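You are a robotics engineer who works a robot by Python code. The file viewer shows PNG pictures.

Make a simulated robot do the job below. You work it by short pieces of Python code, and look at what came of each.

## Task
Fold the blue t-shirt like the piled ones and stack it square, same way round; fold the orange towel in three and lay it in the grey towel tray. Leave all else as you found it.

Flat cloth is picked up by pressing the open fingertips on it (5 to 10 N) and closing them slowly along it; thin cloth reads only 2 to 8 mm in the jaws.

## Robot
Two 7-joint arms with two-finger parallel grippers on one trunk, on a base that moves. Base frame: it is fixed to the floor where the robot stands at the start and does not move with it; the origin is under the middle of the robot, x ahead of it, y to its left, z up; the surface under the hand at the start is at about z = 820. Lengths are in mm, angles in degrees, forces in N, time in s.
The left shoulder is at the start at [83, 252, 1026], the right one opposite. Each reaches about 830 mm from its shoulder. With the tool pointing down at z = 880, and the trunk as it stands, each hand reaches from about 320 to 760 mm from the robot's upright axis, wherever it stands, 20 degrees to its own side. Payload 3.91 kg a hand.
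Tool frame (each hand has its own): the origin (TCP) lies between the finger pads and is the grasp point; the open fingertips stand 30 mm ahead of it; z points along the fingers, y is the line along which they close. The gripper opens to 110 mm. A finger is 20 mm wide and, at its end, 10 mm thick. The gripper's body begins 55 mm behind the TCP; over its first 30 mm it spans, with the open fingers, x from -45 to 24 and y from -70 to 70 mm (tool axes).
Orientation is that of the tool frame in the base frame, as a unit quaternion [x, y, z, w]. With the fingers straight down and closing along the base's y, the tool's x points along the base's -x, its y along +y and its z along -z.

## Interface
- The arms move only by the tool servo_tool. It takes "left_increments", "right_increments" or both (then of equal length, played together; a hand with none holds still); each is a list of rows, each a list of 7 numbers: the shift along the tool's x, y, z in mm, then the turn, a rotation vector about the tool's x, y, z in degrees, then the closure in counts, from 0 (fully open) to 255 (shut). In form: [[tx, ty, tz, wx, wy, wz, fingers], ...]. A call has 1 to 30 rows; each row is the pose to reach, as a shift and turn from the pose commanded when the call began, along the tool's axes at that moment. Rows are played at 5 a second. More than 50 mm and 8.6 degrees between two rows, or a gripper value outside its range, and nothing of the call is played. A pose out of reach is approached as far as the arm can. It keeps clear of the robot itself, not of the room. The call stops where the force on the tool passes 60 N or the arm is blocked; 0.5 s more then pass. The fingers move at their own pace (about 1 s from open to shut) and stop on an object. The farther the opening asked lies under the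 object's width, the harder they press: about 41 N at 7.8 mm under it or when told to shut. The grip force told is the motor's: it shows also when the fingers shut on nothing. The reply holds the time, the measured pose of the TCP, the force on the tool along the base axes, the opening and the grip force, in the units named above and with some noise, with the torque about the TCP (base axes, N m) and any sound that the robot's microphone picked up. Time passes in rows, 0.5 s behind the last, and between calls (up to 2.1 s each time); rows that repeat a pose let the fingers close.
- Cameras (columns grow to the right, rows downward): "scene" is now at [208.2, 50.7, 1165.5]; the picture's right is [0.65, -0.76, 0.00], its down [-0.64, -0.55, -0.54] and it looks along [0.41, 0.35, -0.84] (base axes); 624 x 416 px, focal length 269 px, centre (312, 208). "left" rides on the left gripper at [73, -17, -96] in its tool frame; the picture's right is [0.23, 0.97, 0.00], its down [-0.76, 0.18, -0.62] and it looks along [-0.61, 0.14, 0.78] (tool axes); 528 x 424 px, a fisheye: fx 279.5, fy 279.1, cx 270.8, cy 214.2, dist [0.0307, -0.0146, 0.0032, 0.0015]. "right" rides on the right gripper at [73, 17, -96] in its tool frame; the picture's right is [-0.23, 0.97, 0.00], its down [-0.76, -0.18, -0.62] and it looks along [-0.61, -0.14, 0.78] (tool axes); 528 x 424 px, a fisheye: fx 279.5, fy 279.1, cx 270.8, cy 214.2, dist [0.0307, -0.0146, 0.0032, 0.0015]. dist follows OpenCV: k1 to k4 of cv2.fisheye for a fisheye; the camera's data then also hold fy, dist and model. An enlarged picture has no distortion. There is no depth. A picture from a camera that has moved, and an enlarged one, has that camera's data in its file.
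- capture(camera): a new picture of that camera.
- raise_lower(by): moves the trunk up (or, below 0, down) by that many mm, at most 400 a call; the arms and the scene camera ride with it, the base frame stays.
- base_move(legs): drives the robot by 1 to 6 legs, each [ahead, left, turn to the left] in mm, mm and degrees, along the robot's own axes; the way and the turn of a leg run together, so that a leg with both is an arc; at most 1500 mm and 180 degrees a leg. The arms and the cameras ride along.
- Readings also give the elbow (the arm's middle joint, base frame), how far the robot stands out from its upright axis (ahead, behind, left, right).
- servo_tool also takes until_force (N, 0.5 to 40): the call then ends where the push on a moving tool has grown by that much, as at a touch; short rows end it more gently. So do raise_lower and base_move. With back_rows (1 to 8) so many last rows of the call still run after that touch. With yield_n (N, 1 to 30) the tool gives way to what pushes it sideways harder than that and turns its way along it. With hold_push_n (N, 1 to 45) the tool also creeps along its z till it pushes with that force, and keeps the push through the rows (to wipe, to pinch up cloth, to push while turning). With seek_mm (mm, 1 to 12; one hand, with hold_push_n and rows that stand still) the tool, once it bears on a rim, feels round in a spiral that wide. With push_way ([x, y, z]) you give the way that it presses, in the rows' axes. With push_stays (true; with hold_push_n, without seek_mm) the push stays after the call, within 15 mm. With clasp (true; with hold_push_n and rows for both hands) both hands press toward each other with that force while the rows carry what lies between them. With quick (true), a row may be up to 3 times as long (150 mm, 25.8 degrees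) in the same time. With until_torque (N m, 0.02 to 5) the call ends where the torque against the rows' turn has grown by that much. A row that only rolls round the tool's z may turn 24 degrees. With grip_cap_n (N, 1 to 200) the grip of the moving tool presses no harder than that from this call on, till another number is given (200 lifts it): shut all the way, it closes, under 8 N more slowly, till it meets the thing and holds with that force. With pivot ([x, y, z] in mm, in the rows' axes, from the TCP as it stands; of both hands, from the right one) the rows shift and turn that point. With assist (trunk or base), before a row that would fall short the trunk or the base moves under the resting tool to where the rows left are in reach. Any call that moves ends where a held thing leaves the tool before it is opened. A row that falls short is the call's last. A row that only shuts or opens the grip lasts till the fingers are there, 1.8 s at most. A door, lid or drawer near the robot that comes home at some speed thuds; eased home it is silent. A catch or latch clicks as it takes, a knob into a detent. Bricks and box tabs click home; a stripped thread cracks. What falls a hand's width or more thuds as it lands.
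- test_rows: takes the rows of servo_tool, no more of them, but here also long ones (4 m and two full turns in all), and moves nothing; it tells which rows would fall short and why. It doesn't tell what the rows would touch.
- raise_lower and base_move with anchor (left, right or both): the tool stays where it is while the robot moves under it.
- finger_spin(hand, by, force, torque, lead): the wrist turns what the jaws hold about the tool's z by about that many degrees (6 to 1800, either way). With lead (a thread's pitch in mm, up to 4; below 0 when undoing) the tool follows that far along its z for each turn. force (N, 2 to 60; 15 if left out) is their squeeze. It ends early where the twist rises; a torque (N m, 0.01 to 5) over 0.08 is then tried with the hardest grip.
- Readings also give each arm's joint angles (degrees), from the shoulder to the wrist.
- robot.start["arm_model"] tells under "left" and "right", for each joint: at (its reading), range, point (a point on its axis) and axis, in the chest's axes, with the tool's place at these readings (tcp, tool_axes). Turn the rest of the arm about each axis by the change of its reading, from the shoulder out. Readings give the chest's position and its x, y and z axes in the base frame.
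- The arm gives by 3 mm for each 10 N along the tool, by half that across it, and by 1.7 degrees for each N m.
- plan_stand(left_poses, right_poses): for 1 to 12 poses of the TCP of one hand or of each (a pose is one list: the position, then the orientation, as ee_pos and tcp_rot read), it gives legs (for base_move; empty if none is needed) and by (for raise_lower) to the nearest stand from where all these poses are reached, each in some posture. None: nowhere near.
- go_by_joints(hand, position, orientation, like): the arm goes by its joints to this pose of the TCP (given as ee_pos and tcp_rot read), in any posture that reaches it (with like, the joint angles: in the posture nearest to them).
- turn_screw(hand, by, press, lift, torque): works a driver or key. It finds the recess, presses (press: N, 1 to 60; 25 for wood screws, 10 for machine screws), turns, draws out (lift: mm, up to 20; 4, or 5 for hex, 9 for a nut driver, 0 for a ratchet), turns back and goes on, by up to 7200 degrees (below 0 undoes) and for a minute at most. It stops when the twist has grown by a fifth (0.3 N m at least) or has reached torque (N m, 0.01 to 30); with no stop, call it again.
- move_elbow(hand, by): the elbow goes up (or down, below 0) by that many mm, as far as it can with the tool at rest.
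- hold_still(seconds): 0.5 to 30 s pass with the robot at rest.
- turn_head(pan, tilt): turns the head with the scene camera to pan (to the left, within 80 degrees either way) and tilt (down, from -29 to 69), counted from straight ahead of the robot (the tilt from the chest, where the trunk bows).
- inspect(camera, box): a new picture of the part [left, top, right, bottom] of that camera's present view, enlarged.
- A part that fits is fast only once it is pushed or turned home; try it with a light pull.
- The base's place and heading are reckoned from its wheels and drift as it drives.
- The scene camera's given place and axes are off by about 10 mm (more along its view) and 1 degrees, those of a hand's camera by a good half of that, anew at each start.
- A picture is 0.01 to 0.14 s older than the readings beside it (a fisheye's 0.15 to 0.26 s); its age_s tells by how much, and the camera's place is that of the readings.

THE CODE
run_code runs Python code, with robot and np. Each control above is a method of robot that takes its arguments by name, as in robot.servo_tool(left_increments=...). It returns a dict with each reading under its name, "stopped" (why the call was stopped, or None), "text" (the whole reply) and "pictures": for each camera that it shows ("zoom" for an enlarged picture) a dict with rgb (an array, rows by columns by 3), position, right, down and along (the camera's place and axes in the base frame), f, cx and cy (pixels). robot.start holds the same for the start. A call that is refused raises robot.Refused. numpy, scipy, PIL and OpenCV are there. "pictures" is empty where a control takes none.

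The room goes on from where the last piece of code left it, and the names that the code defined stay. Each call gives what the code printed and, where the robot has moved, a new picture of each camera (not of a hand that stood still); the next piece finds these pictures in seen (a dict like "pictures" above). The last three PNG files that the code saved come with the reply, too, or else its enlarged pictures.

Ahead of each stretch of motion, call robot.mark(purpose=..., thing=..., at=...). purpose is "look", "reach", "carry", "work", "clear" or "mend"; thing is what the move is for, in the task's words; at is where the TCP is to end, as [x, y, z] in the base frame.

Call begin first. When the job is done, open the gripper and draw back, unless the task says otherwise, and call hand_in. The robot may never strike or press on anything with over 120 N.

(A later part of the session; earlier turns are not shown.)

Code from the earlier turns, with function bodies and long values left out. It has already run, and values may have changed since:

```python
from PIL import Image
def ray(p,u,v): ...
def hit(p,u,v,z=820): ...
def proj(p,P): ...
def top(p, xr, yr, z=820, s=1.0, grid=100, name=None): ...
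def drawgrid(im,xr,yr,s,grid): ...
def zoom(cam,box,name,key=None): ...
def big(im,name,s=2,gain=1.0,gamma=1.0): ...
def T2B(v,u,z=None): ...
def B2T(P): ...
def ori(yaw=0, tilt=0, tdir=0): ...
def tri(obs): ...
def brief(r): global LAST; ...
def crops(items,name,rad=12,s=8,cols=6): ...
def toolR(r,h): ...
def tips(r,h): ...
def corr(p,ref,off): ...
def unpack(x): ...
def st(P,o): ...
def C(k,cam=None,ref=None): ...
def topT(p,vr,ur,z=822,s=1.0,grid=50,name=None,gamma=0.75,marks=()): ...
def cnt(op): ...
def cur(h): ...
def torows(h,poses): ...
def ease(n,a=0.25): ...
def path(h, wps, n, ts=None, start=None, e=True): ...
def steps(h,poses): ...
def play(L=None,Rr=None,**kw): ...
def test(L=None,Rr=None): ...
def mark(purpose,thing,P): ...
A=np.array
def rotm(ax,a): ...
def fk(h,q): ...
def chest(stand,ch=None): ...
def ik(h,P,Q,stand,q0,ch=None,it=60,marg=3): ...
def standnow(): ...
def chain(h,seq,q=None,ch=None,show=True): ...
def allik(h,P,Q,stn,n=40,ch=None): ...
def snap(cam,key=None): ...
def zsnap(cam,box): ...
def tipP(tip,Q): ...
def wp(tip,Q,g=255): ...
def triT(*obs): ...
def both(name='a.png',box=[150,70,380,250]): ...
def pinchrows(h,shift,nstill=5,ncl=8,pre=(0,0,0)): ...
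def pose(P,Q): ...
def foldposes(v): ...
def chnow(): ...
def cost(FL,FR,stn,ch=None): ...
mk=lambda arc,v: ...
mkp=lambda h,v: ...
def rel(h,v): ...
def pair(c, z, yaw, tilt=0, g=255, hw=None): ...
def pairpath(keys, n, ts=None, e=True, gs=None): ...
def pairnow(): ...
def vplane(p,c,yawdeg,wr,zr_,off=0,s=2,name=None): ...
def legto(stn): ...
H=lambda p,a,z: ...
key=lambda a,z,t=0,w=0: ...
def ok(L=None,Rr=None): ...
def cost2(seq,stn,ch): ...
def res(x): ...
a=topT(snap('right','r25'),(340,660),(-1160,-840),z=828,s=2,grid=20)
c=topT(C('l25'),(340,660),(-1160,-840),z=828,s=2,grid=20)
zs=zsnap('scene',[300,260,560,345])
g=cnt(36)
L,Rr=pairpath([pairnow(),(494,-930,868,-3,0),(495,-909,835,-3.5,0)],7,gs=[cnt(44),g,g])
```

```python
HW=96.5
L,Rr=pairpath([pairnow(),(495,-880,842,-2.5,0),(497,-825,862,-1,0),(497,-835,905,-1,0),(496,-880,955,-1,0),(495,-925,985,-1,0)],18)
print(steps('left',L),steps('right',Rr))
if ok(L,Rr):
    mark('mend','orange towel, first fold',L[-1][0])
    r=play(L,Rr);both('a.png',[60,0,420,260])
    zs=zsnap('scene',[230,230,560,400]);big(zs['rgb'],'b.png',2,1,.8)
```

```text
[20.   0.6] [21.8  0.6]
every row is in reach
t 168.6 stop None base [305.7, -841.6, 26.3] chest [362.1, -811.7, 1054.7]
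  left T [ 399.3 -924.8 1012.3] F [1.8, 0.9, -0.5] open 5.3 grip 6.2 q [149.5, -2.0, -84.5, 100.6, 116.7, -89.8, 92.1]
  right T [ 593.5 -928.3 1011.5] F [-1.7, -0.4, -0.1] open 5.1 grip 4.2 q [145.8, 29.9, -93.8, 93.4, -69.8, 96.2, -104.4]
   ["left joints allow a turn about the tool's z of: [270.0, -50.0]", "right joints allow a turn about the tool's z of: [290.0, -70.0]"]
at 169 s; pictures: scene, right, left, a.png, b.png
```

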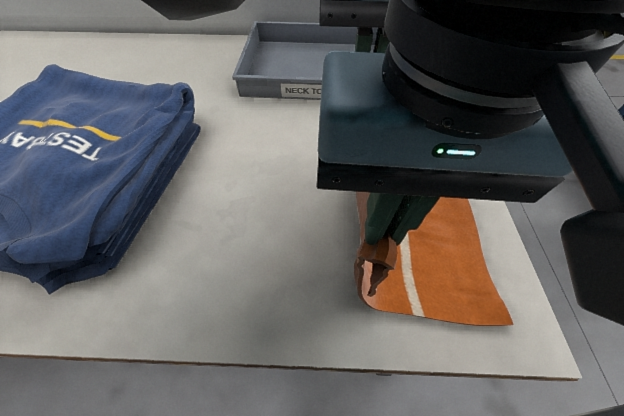

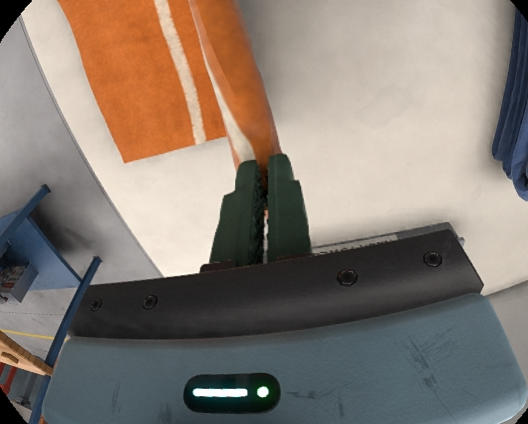

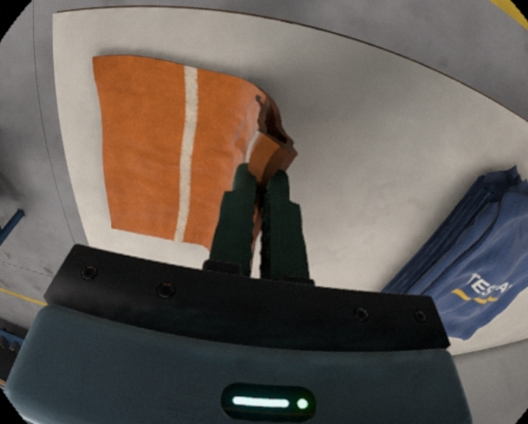

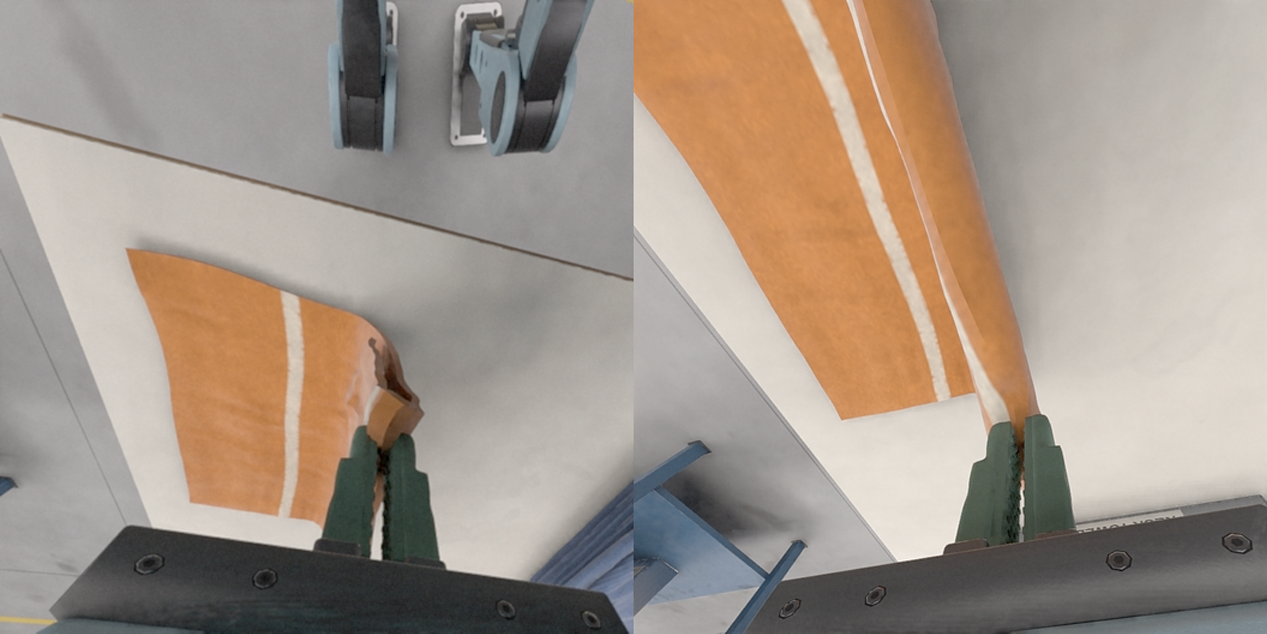

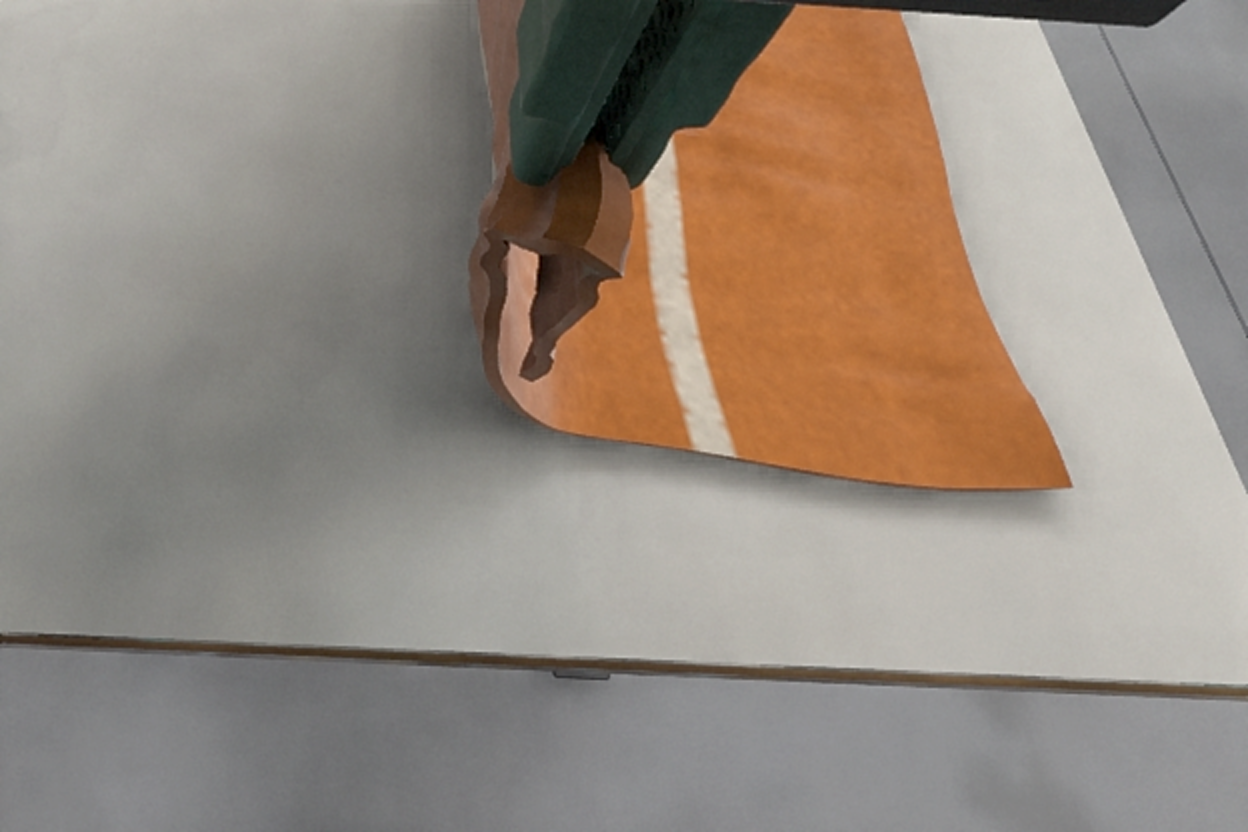

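```python
HW=95.5
g=cnt(30)
L,Rr=pairpath([pairnow(),(497,-870,935,-1,0),(498,-820,880,-1,0),(498,-792,840,-1,0),(498,-792,840,-1,0),(497,-800,878,-1,0),(490,-900,890,-1,0),(488,-968,868,-1,0)],24,
   ts=[0,.16,.32,.46,.58,.70,.87,1],e=False,gs=[255,255,255,255,g,g,cnt(44),cnt(44)])
print(steps('left',L),steps('right',Rr))
if ok(L,Rr):
    mark('mend','orange towel, fold at a third',L[-1][0])
    r=play(L,Rr)
    a=topT(snap('right','r26'),(340,660),(-1160,-760),z=824,s=1.6,grid=20);c=topT(snap('left','l26'),(340,660),(-1160,-760),z=824,s=1.6,grid=20)
    Image.fromarray(np.hstack([a,c])).save('a.png')
```

```text
[30.9  0.4] [30.9  0.5]
every row is in reach
t 179.4 stop None base [305.6, -841.7, 26.3] chest [361.8, -811.7, 1055.4]
  left T [ 392.  -966.2  897.2] F [-0.5, 0.3, 0.3] open 43.9 grip 0.0 q [134.4, -10.1, -90.6, 101.1, 100.5, -85.5, 99.6]
  right T [ 583.6 -970.3  898.1] F [0.1, 0.5, 0.1] open 44.5 grip 0.0 q [138.2, 38.8, -101.5, 106.2, -79.4, 84.9, -103.3]
   ["left joints allow a turn about the tool's z of: [270.0, -40.0]", "right joints allow a turn about the tool's z of: [290.0, -70.0]"]
at 179 s; pictures: scene, right, left, a.png
```

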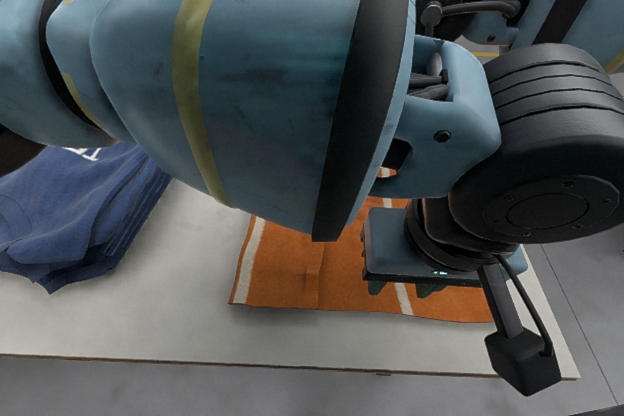

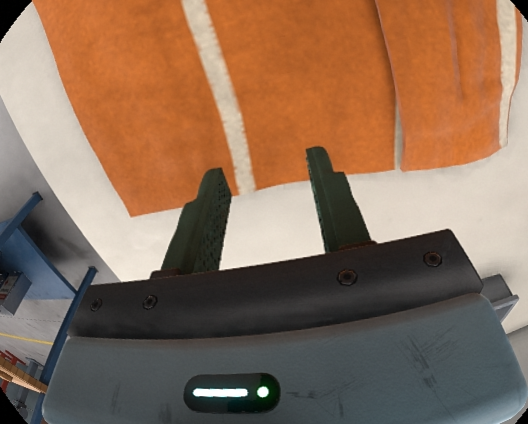

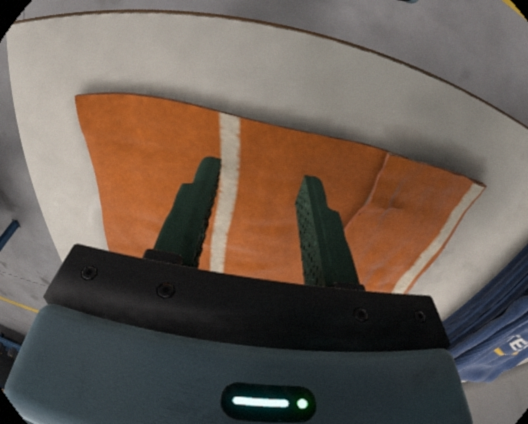

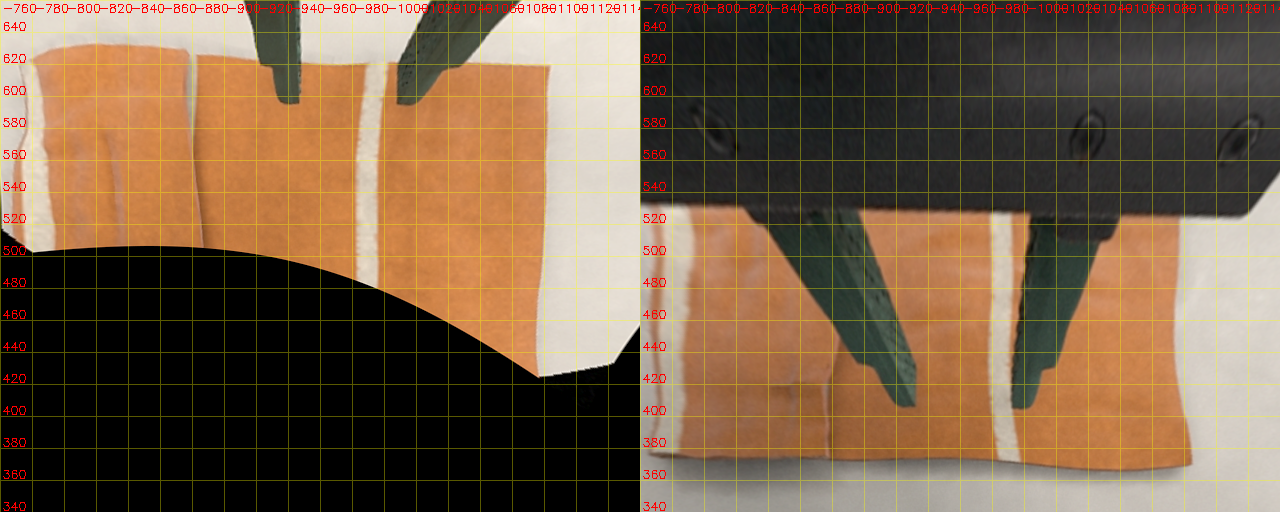

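```python
g=cnt(44)
L,Rr=pairpath([pairnow(),(495,-960,848,-1,0),(497,-957.5,830,-1,0)],4,gs=[g,g,g])
if ok(L,Rr):
    mark('reach','orange towel, at a third of its length',L[-1][0])
    r=play(L,Rr)
    r=play(pinchrows('left',[0,0,0]),pinchrows('right',[0,0,0]),hold_push_n=7)
    both('a.png',[60,20,480,260])
```

```text
every row is in reach
t 180.7 stop None base [305.7, -841.7, 26.3] chest [361.8, -811.9, 1055.3]
  left T [ 401.9 -956.   860.4] F [-0.1, 0.1, 0.1] open 43.9 grip 0.1 q [131.0, -8.4, -94.6, 102.3, 96.0, -82.6, 98.9]
  right T [ 592.6 -958.7  859.4] F [0.0, 0.3, 0.0] open 44.5 grip 0.1 q [133.9, 36.3, -102.9, 103.6, -83.1, 81.9, -103.2]
   ["left joints allow a turn about the tool's z of: [270.0, -70.0]", "right joints allow a turn about the tool's z of: [290.0, -70.0]"]
t 188.6 stop None base [305.7, -841.7, 26.3] chest [361.2, -811.7, 1055.4]
  left T [ 401.3 -956.4  854. ] F [0.2, 1.6, 6.6] open 6.8 grip 5.4 q [130.2, -8.5, -95.2, 102.3, 95.1, -82.1, 99.1]
  right T [ 592.5 -958.5  853.8] F [-0.2, 1.0, 7.4] open 5.9 grip 6.6 q [133.1, 36.4, -102.9, 103.7, -84.2, 81.4, -102.8]
   ["left joints allow a turn about the tool's z of: [270.0, -70.0]", "right joints allow a turn about the tool's z of: [290.0, -70.0]"]
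at 189 s; pictures: scene, right, left, a.png
```

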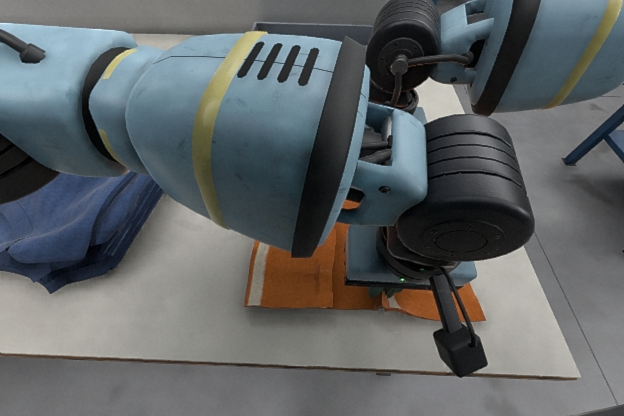

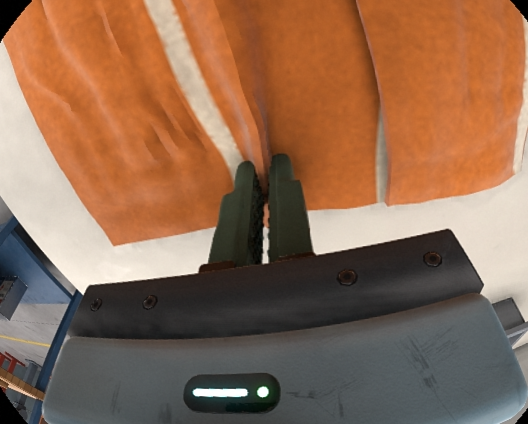

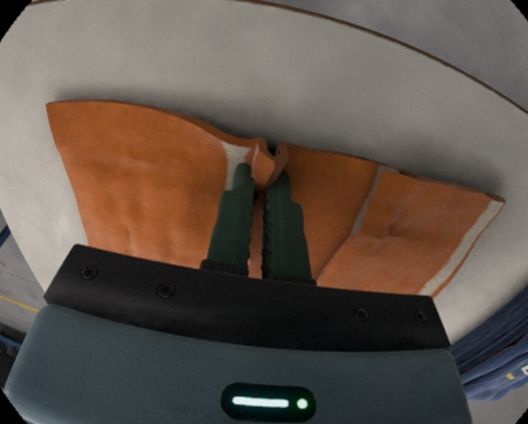

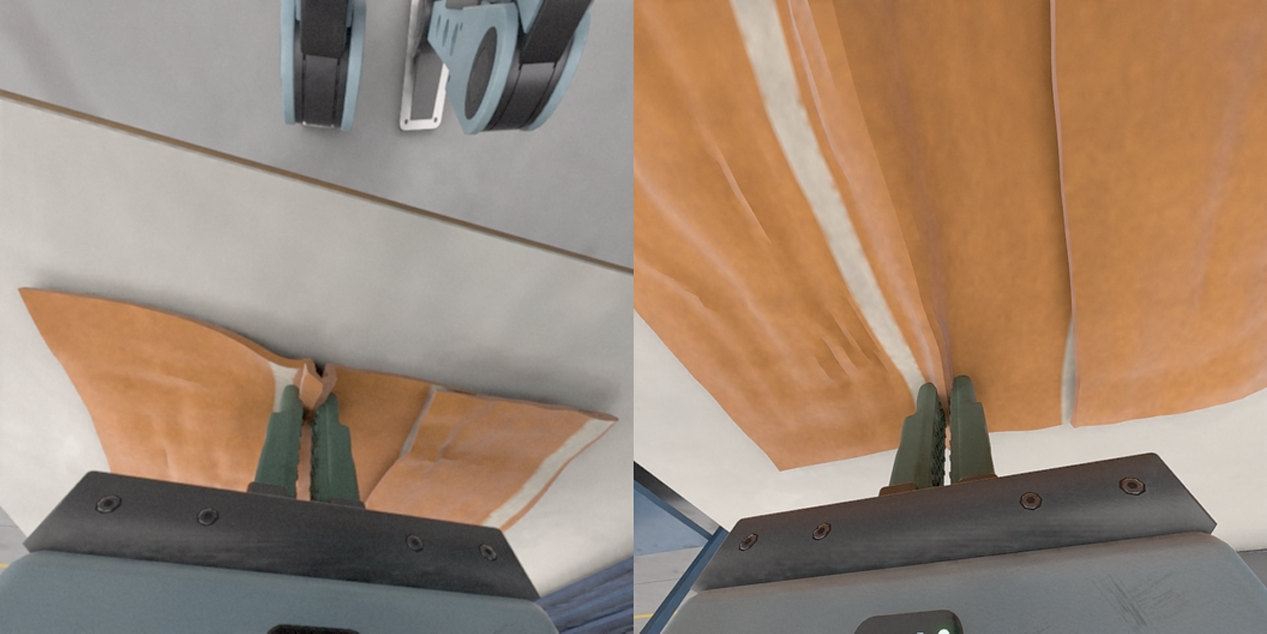

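```python
k0=pairnow();print(k0)
L,Rr=pairpath([k0,(497,-945,890,-1,0),(499,-920,975,-8,3),(505,-900,1060,-30,18),(520,-880,1140,-58,36),(545,-860,1185,-80,48)],24)
print(steps('left',L),steps('right',Rr))
go=ok(L,Rr)
ps=[pair((855,-870),1115,-91.7,45),pair((1015,-875),975,-91.7,40),pair((880,-870),845,-91.7,25)]
print(robot.plan_stand(left_poses=[pose(a[0],a[1]) for a,_ in ps],right_poses=[pose(c[0],c[1]) for _,c in ps])['text'],standnow())
if go and max(steps('left',L)[1],steps('right',Rr)[1])<8.5:
    mark('work','orange towel, fold in three',L[-1][0])
    r=play(L,Rr)
```

```text
[np.float64(497.07061514979654), np.float64(-957.5957596567346), np.float64(823.9010200131861), np.float64(-0.5373761106902796), np.float64(-0.5015504886528624)]
[27.7  6.6] [25.9  6.6]
left hand would fall short: row 10, 11, 12, 13, 14, 15, 16, 17, 18, 19, 20, 21, 22, 23, 24 (row 10: the arm would meet the robot's body; short by 9.0 mm and 3.0 degrees; the last pose is in reach with the trunk moved by 100.0 mm; with assist the robot looks for a place from which the rows are in reach)
right hand would fall short: row 19, 20, 21, 22, 23, 24 (row 19: the arm would meet the robot's body; short by 4.0 mm and 2.0 degrees; the last pose is in reach with the trunk moved by 100.0 mm; with assist the robot looks for a place from which the rows are in reach)
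legs: [[225.0, 75.0, 0.0], [0.0, 0.0, -15.0]]
by: 100.0 (np.float64(58.73496575822219), np.float64(-893.5667763504755), np.float64(10.100000000000001))
at 189 s; pictures: scene
```

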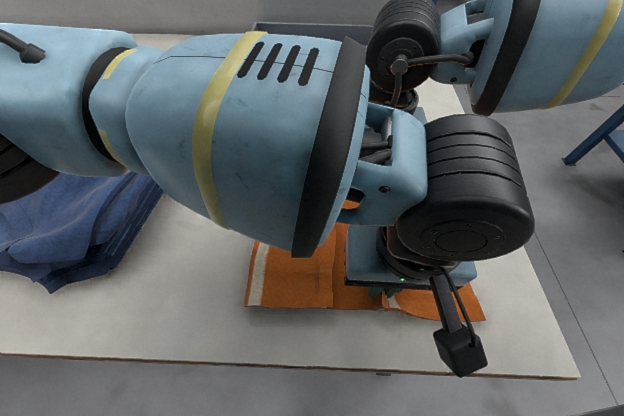

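```python
mark('work','orange towel, fold in three',A([401,-956,954]))
r=robot.raise_lower(by=100);brief(r);CH3=chnow();print(CH3[0])
k0=pairnow();print(k0)
for cv,tl in ((560,30),(590,35),(610,40)):
    L,Rr=pairpath([k0,(510,-930,990,-8,2),(535,-900,1070,-30,tl*.35),(cv-15,-875,1145,-58,tl*.7),(cv,-850,1185,-80,tl)],20)
    print(steps('left',L),steps('right',Rr))
    if ok(L,Rr):
        mark('work','orange towel, fold in three',L[-1][0])
        r=play(L,Rr);break
```

```text
t 190.4 stop None base [305.7, -841.7, 26.3] chest [345.5, -819.9, 1150.7]
  left T [ 402.5 -956.4  950.3] F [-0.3, 0.5, -0.6] open 4.0 grip 41.2 q [105.8, -8.3, -82.1, 99.8, 80.9, -100.8, 95.4]
  right T [ 592.9 -959.1  949.4] F [0.2, 0.0, -0.4] open 5.5 grip 5.4 q [109.1, 35.4, -80.8, 99.5, -95.0, 95.9, -105.5]
[  45.3    1.9 1150.7]
[np.float64(497.74470141116535), np.float64(-957.7942376939848), np.float64(919.8503300007279), np.float64(-0.8136043648837276), np.float64(-0.15953405611604068)]
[26.7  5.8] [23.9  5.8]
every row is in reach
t 194.9 stop None base [305.7, -841.7, 26.3] chest [345.4, -820.0, 1151.0]
  left T [ 529.3 -758.3 1210.1] F [-1.0, 0.4, -0.4] open 4.0 grip 40.7 q [147.6, 21.3, -85.3, 101.6, 92.3, -94.8, -9.8]
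  right T [ 561.3 -946.6 1211.6] F [-0.4, 0.7, -0.2] open 5.3 grip 4.3 q [141.0, 36.0, -76.7, 110.0, -90.4, 101.0, -16.5]
   ["left joints allow a turn about the tool's z of: [160.0, -120.0]", "right joints allow a turn about the tool's z of: [190.0, -150.0]"]
at 195 s; pictures: scene, right, left
```

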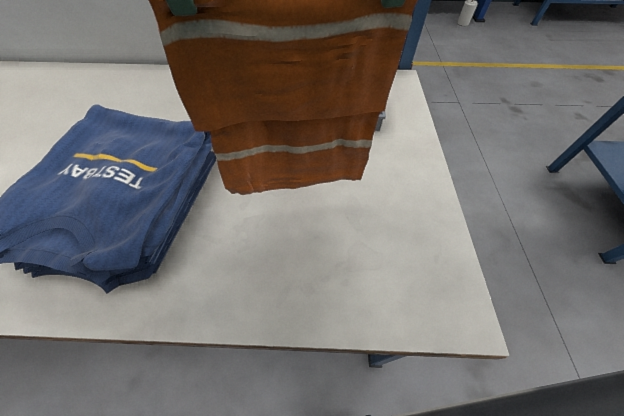

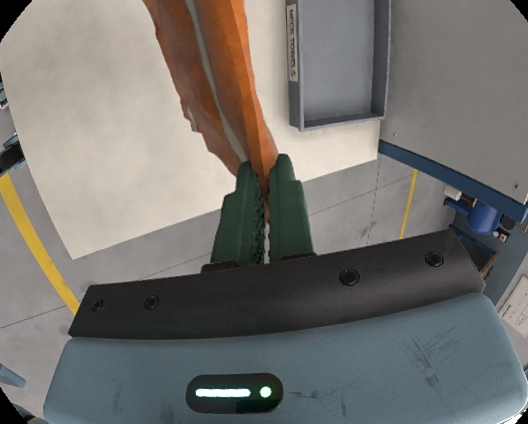

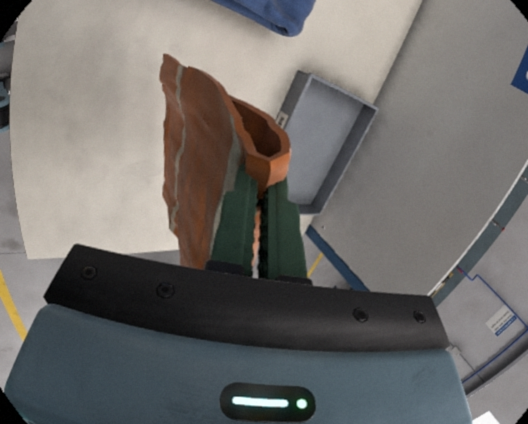

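```python
pn=pairnow();print(pn)
ss=snap('scene','s27');vplane(ss,pn[:2],pn[3],(-180,180),(840,1230),off=0,name='a.png')
zr=zsnap('right',[270,0,420,150]);zl=zsnap('left',[250,55,400,230])
big(np.hstack([zl['rgb'],zr['rgb']]),'b.png',1.2,1,.8)
a=topT(snap('left','l27'),(780,1130),(-1100,-650),z=870,s=1.4,grid=50);c=topT(snap('right','r27'),(780,1130),(-1100,-650),z=870,s=1.4,grid=50)
Image.fromarray(np.hstack([a,c])).save('c.png')
for nm,o in [('NL',[(C('s23'),232.5,76),(C('l23'),409,177)]),('FL',[(C('s23'),253,22),(C('l23'),508,235)])]: print(nm,triT(*o))
```

```text
[np.float64(560.0161217913407), np.float64(-849.74606898511), np.float64(1184.8552992915893), np.float64(-80.35326844094858), np.float64(29.971417449630465)]
NL (array([ 817.6, -695.1,  869.6]), [3.3, 3.3])
FL (array([1084.8, -698. ,  863. ]), [0.6, 0.6])
at 196 s; pictures: a.png, b.png, c.png
```

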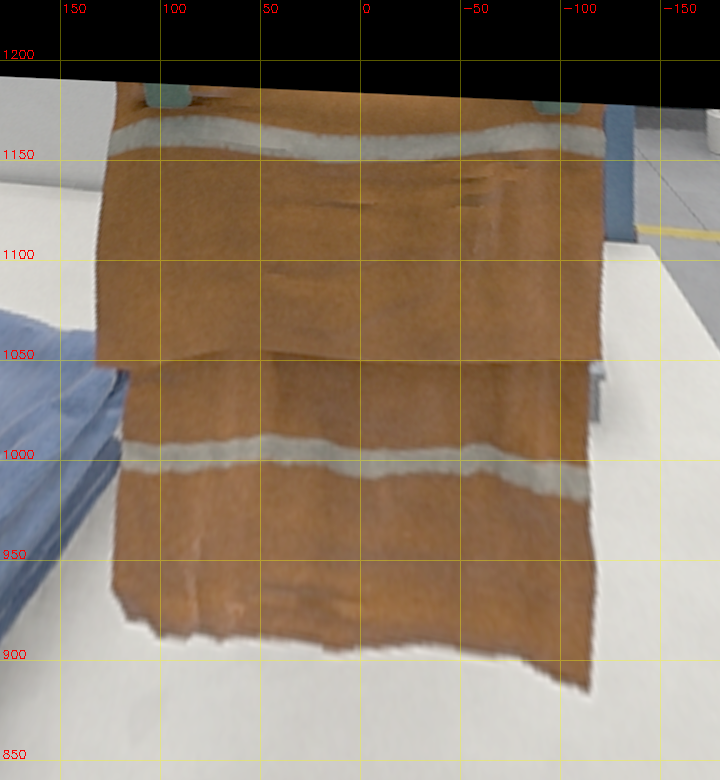

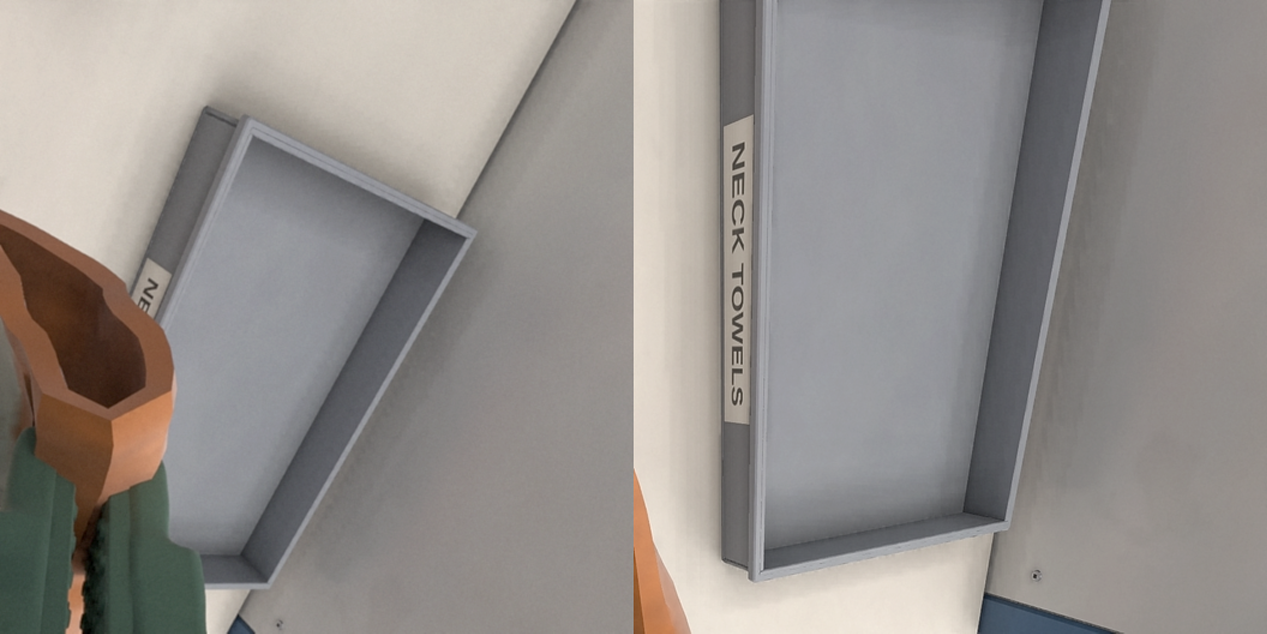

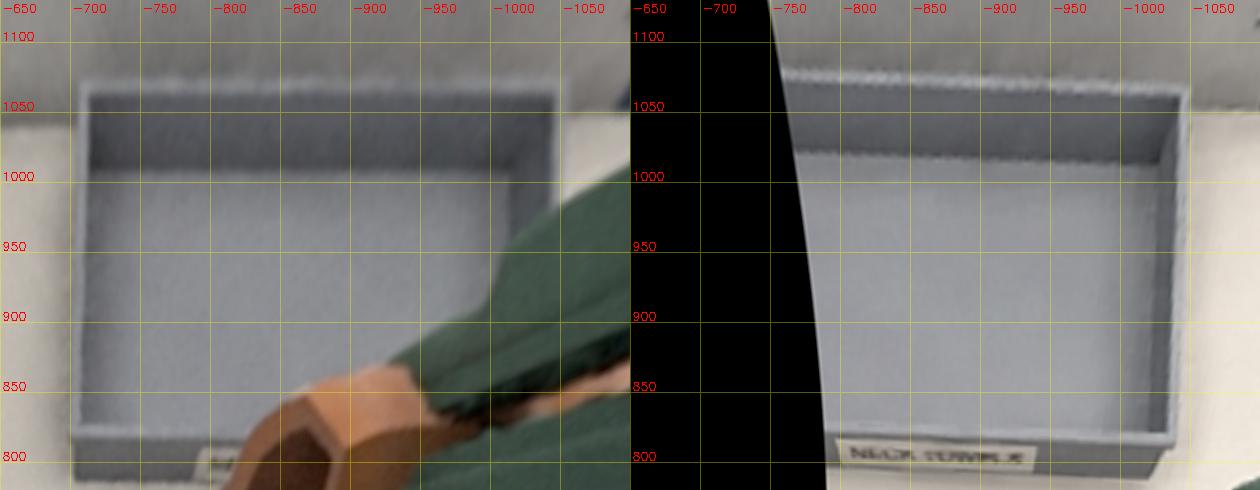

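```python
sT=(235,-856,-1.5)
mark('carry','orange towel to the grey towel tray',A([735,-870,1210]))
r=robot.base_move(legs=[legto(sT)]);brief(r);print(standnow(),pairnow())
a=topT(snap('left','l28'),(780,1130),(-1100,-650),z=868,s=1.4,grid=50);c=topT(snap('right','r28'),(780,1130),(-1100,-650),z=868,s=1.4,grid=50)
Image.fromarray(np.hstack([a,c])).save('c.png')
```

```text
t 199.5 stop None base [467.7, -756.0, 15.0] chest [505.9, -743.6, 1150.0]
  left T [ 721.  -818.7 1210.3] F [-0.7, 1.0, -0.5] open 4.0 grip 41.0 q [143.5, 20.9, -80.0, 101.6, 89.2, -99.0, -9.9]
  right T [  714.2 -1009.9  1212.3] F [-0.4, 0.9, -0.3] open 5.3 grip 4.4 q [141.3, 35.9, -76.7, 110.0, -90.5, 101.2, -16.2]
(np.float64(238.21208062544892), np.float64(-856.4661666663164), np.float64(-1.1999999999999993)) [np.float64(732.6287373985543), np.float64(-914.7530625021618), np.float64(1185.3271568687287), np.float64(-92.02843955494218), np.float64(29.98647287194028)]
at 200 s; pictures: scene, right, left, c.png
```

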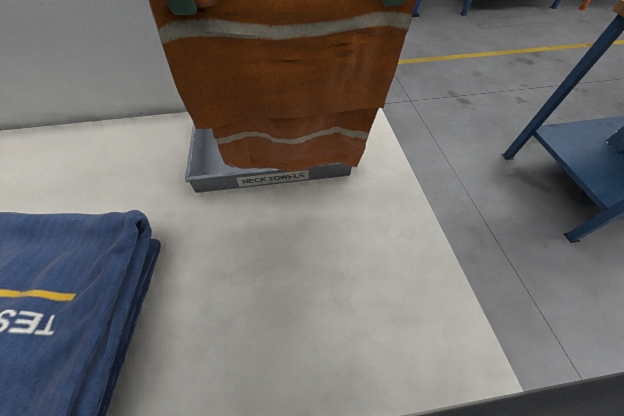

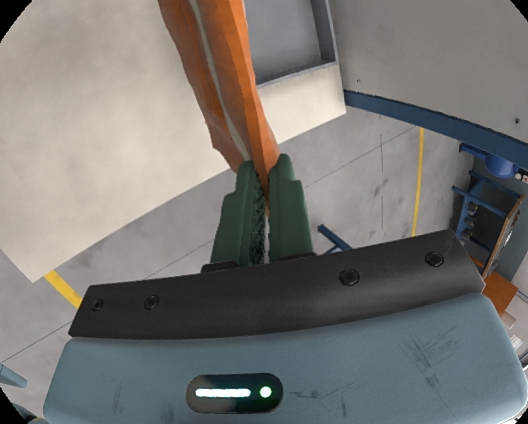

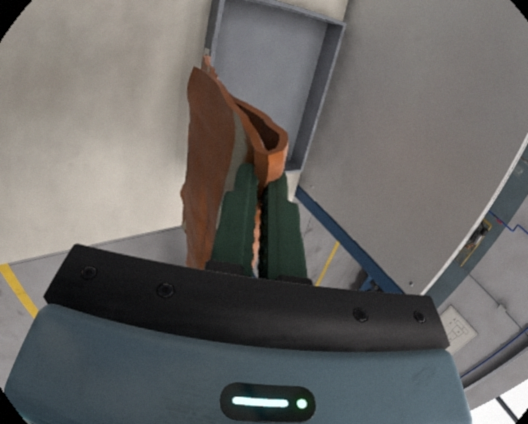

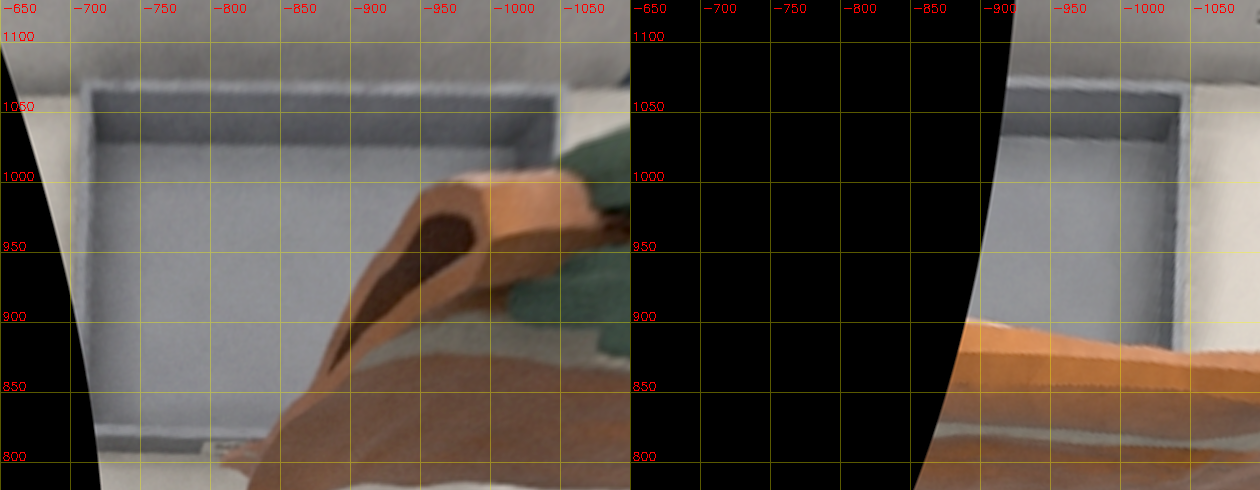

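```python
TYW=-91.3;tk=lambda v,z,t:(v,-879-(v-945)*0.023,z,TYW,t)
L,Rr=pairpath([pairnow(),tk(820,1185,32),tk(858,1150,33),tk(868,1108,34),tk(912,1078,36),tk(974,1019,38),tk(1025,966,40)],27,ts=[0,.2,.36,.52,.66,.83,1])
print(steps('left',L),steps('right',Rr))
L2,R2_=pairpath([tk(1025,966,40),tk(990,945,36),tk(930,893,30),tk(883,850,24)],6)
ok(L[::2]+L2,Rr[::2]+R2_)
if ok(L,Rr):
    mark('carry','orange towel into the grey towel tray',L[-1][0])
    r=play(L,Rr)
    zs=zsnap('scene',[170,30,380,210]);big(zs['rgb'],'a.png',2,1,.7)
    a=topT(snap('left','l29'),(780,1130),(-1100,-650),z=825,s=1.4,grid=50);c=topT(snap('right','r29'),(780,1130),(-1100,-650),z=825,s=1.4,grid=50)
    Image.fromarray(np.hstack([a,c])).save('c.png')
```

```text
[22.2  0.7] [22.2  0.7]
every row is in reach
every row is in reach
t 207.6 stop None base [467.9, -756.0, 15.0] chest [506.6, -743.5, 1150.3]
  left T [1007.6 -784.9  988.5] F [-0.9, 1.0, -0.3] open 4.0 grip 41.1 q [117.0, 7.7, -93.2, 48.4, 63.2, -59.0, -40.5]
  right T [1004.1 -976.   989.1] F [-0.6, 0.8, 0.1] open 5.3 grip 4.1 q [115.6, 9.4, -89.8, 49.3, -118.7, 60.0, -42.5]
   ["left joints allow a turn about the tool's z of: [130.0, -250.0]", "right joints allow a turn about the tool's z of: [230.0, -130.0]"]
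at 208 s; pictures: scene, right, left, a.png, c.png
```

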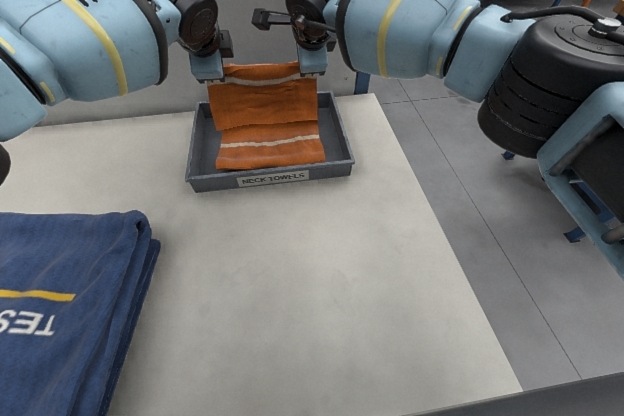

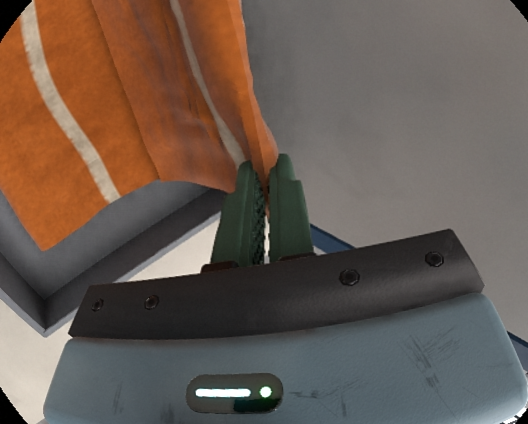

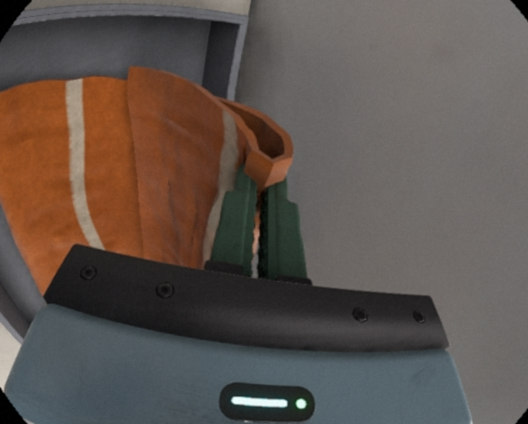

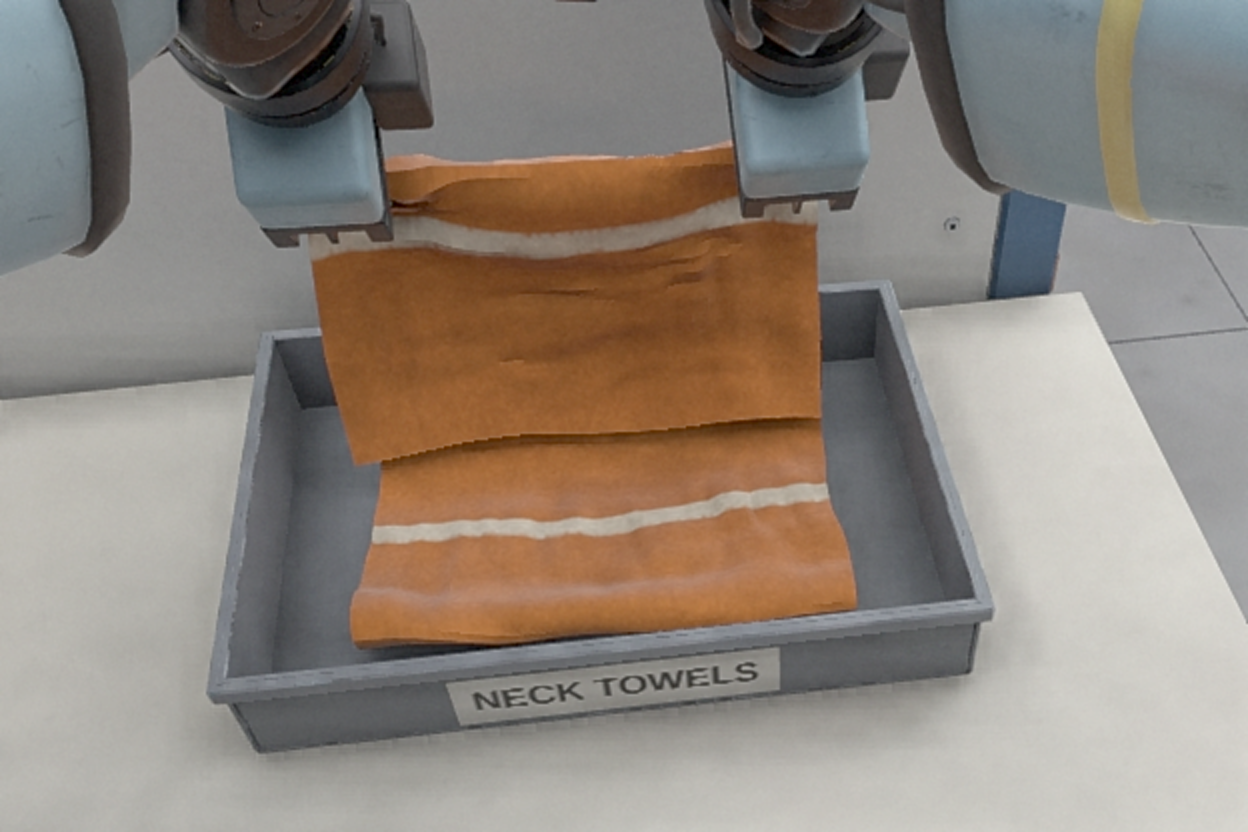

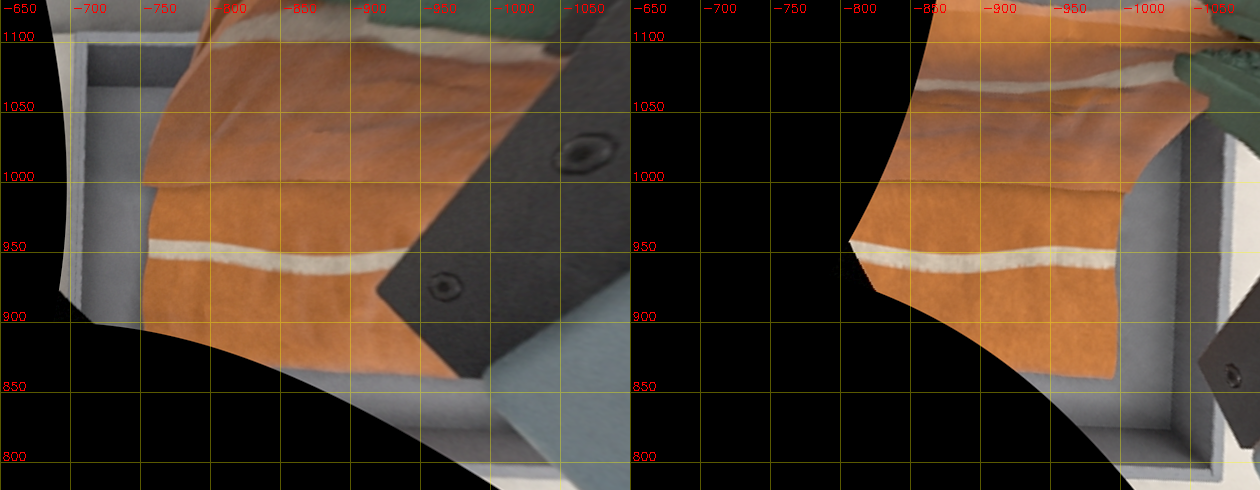

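```python
L,Rr=pairpath([pairnow(),tk(1028,980,40),tk(1024,990,39)],3)
if ok(L,Rr):
    mark('work','orange towel, fold in three',L[-1][0])
    r=play(L,Rr)
    zs=zsnap('scene',[190,60,360,195]);big(zs['rgb'],'a.png',2,1,.7)
    a=topT(snap('left','l30'),(780,1130),(-1100,-650),z=825,s=1.4,grid=50);c=topT(snap('right','r30'),(780,1130),(-1100,-650),z=825,s=1.4,grid=50)
    Image.fromarray(np.hstack([a,c])).save('c.png')
    zr=zsnap('right',[0,100,240,320]);big(zr['rgb'],'b.png',1.6,1,.7)
```

```text
every row is in reach
t 209.3 stop None base [467.8, -755.9, 15.0] chest [506.5, -743.5, 1150.2]
  left T [1008.3 -784.8 1013.9] F [-1.5, 1.2, -0.7] open 4.0 grip 41.3 q [118.9, 6.5, -91.4, 45.8, 65.7, -62.2, -43.5]
  right T [1003.  -975.6 1013.1] F [-0.3, 0.4, 0.2] open 5.3 grip 4.7 q [117.7, 8.8, -88.7, 48.2, -116.7, 62.8, -44.4]
   ["left joints allow a turn about the tool's z of: [130.0, -250.0]", "right joints allow a turn about the tool's z of: [230.0, -130.0]"]
at 210 s; pictures: scene, right, left, a.png, c.png, b.png
```

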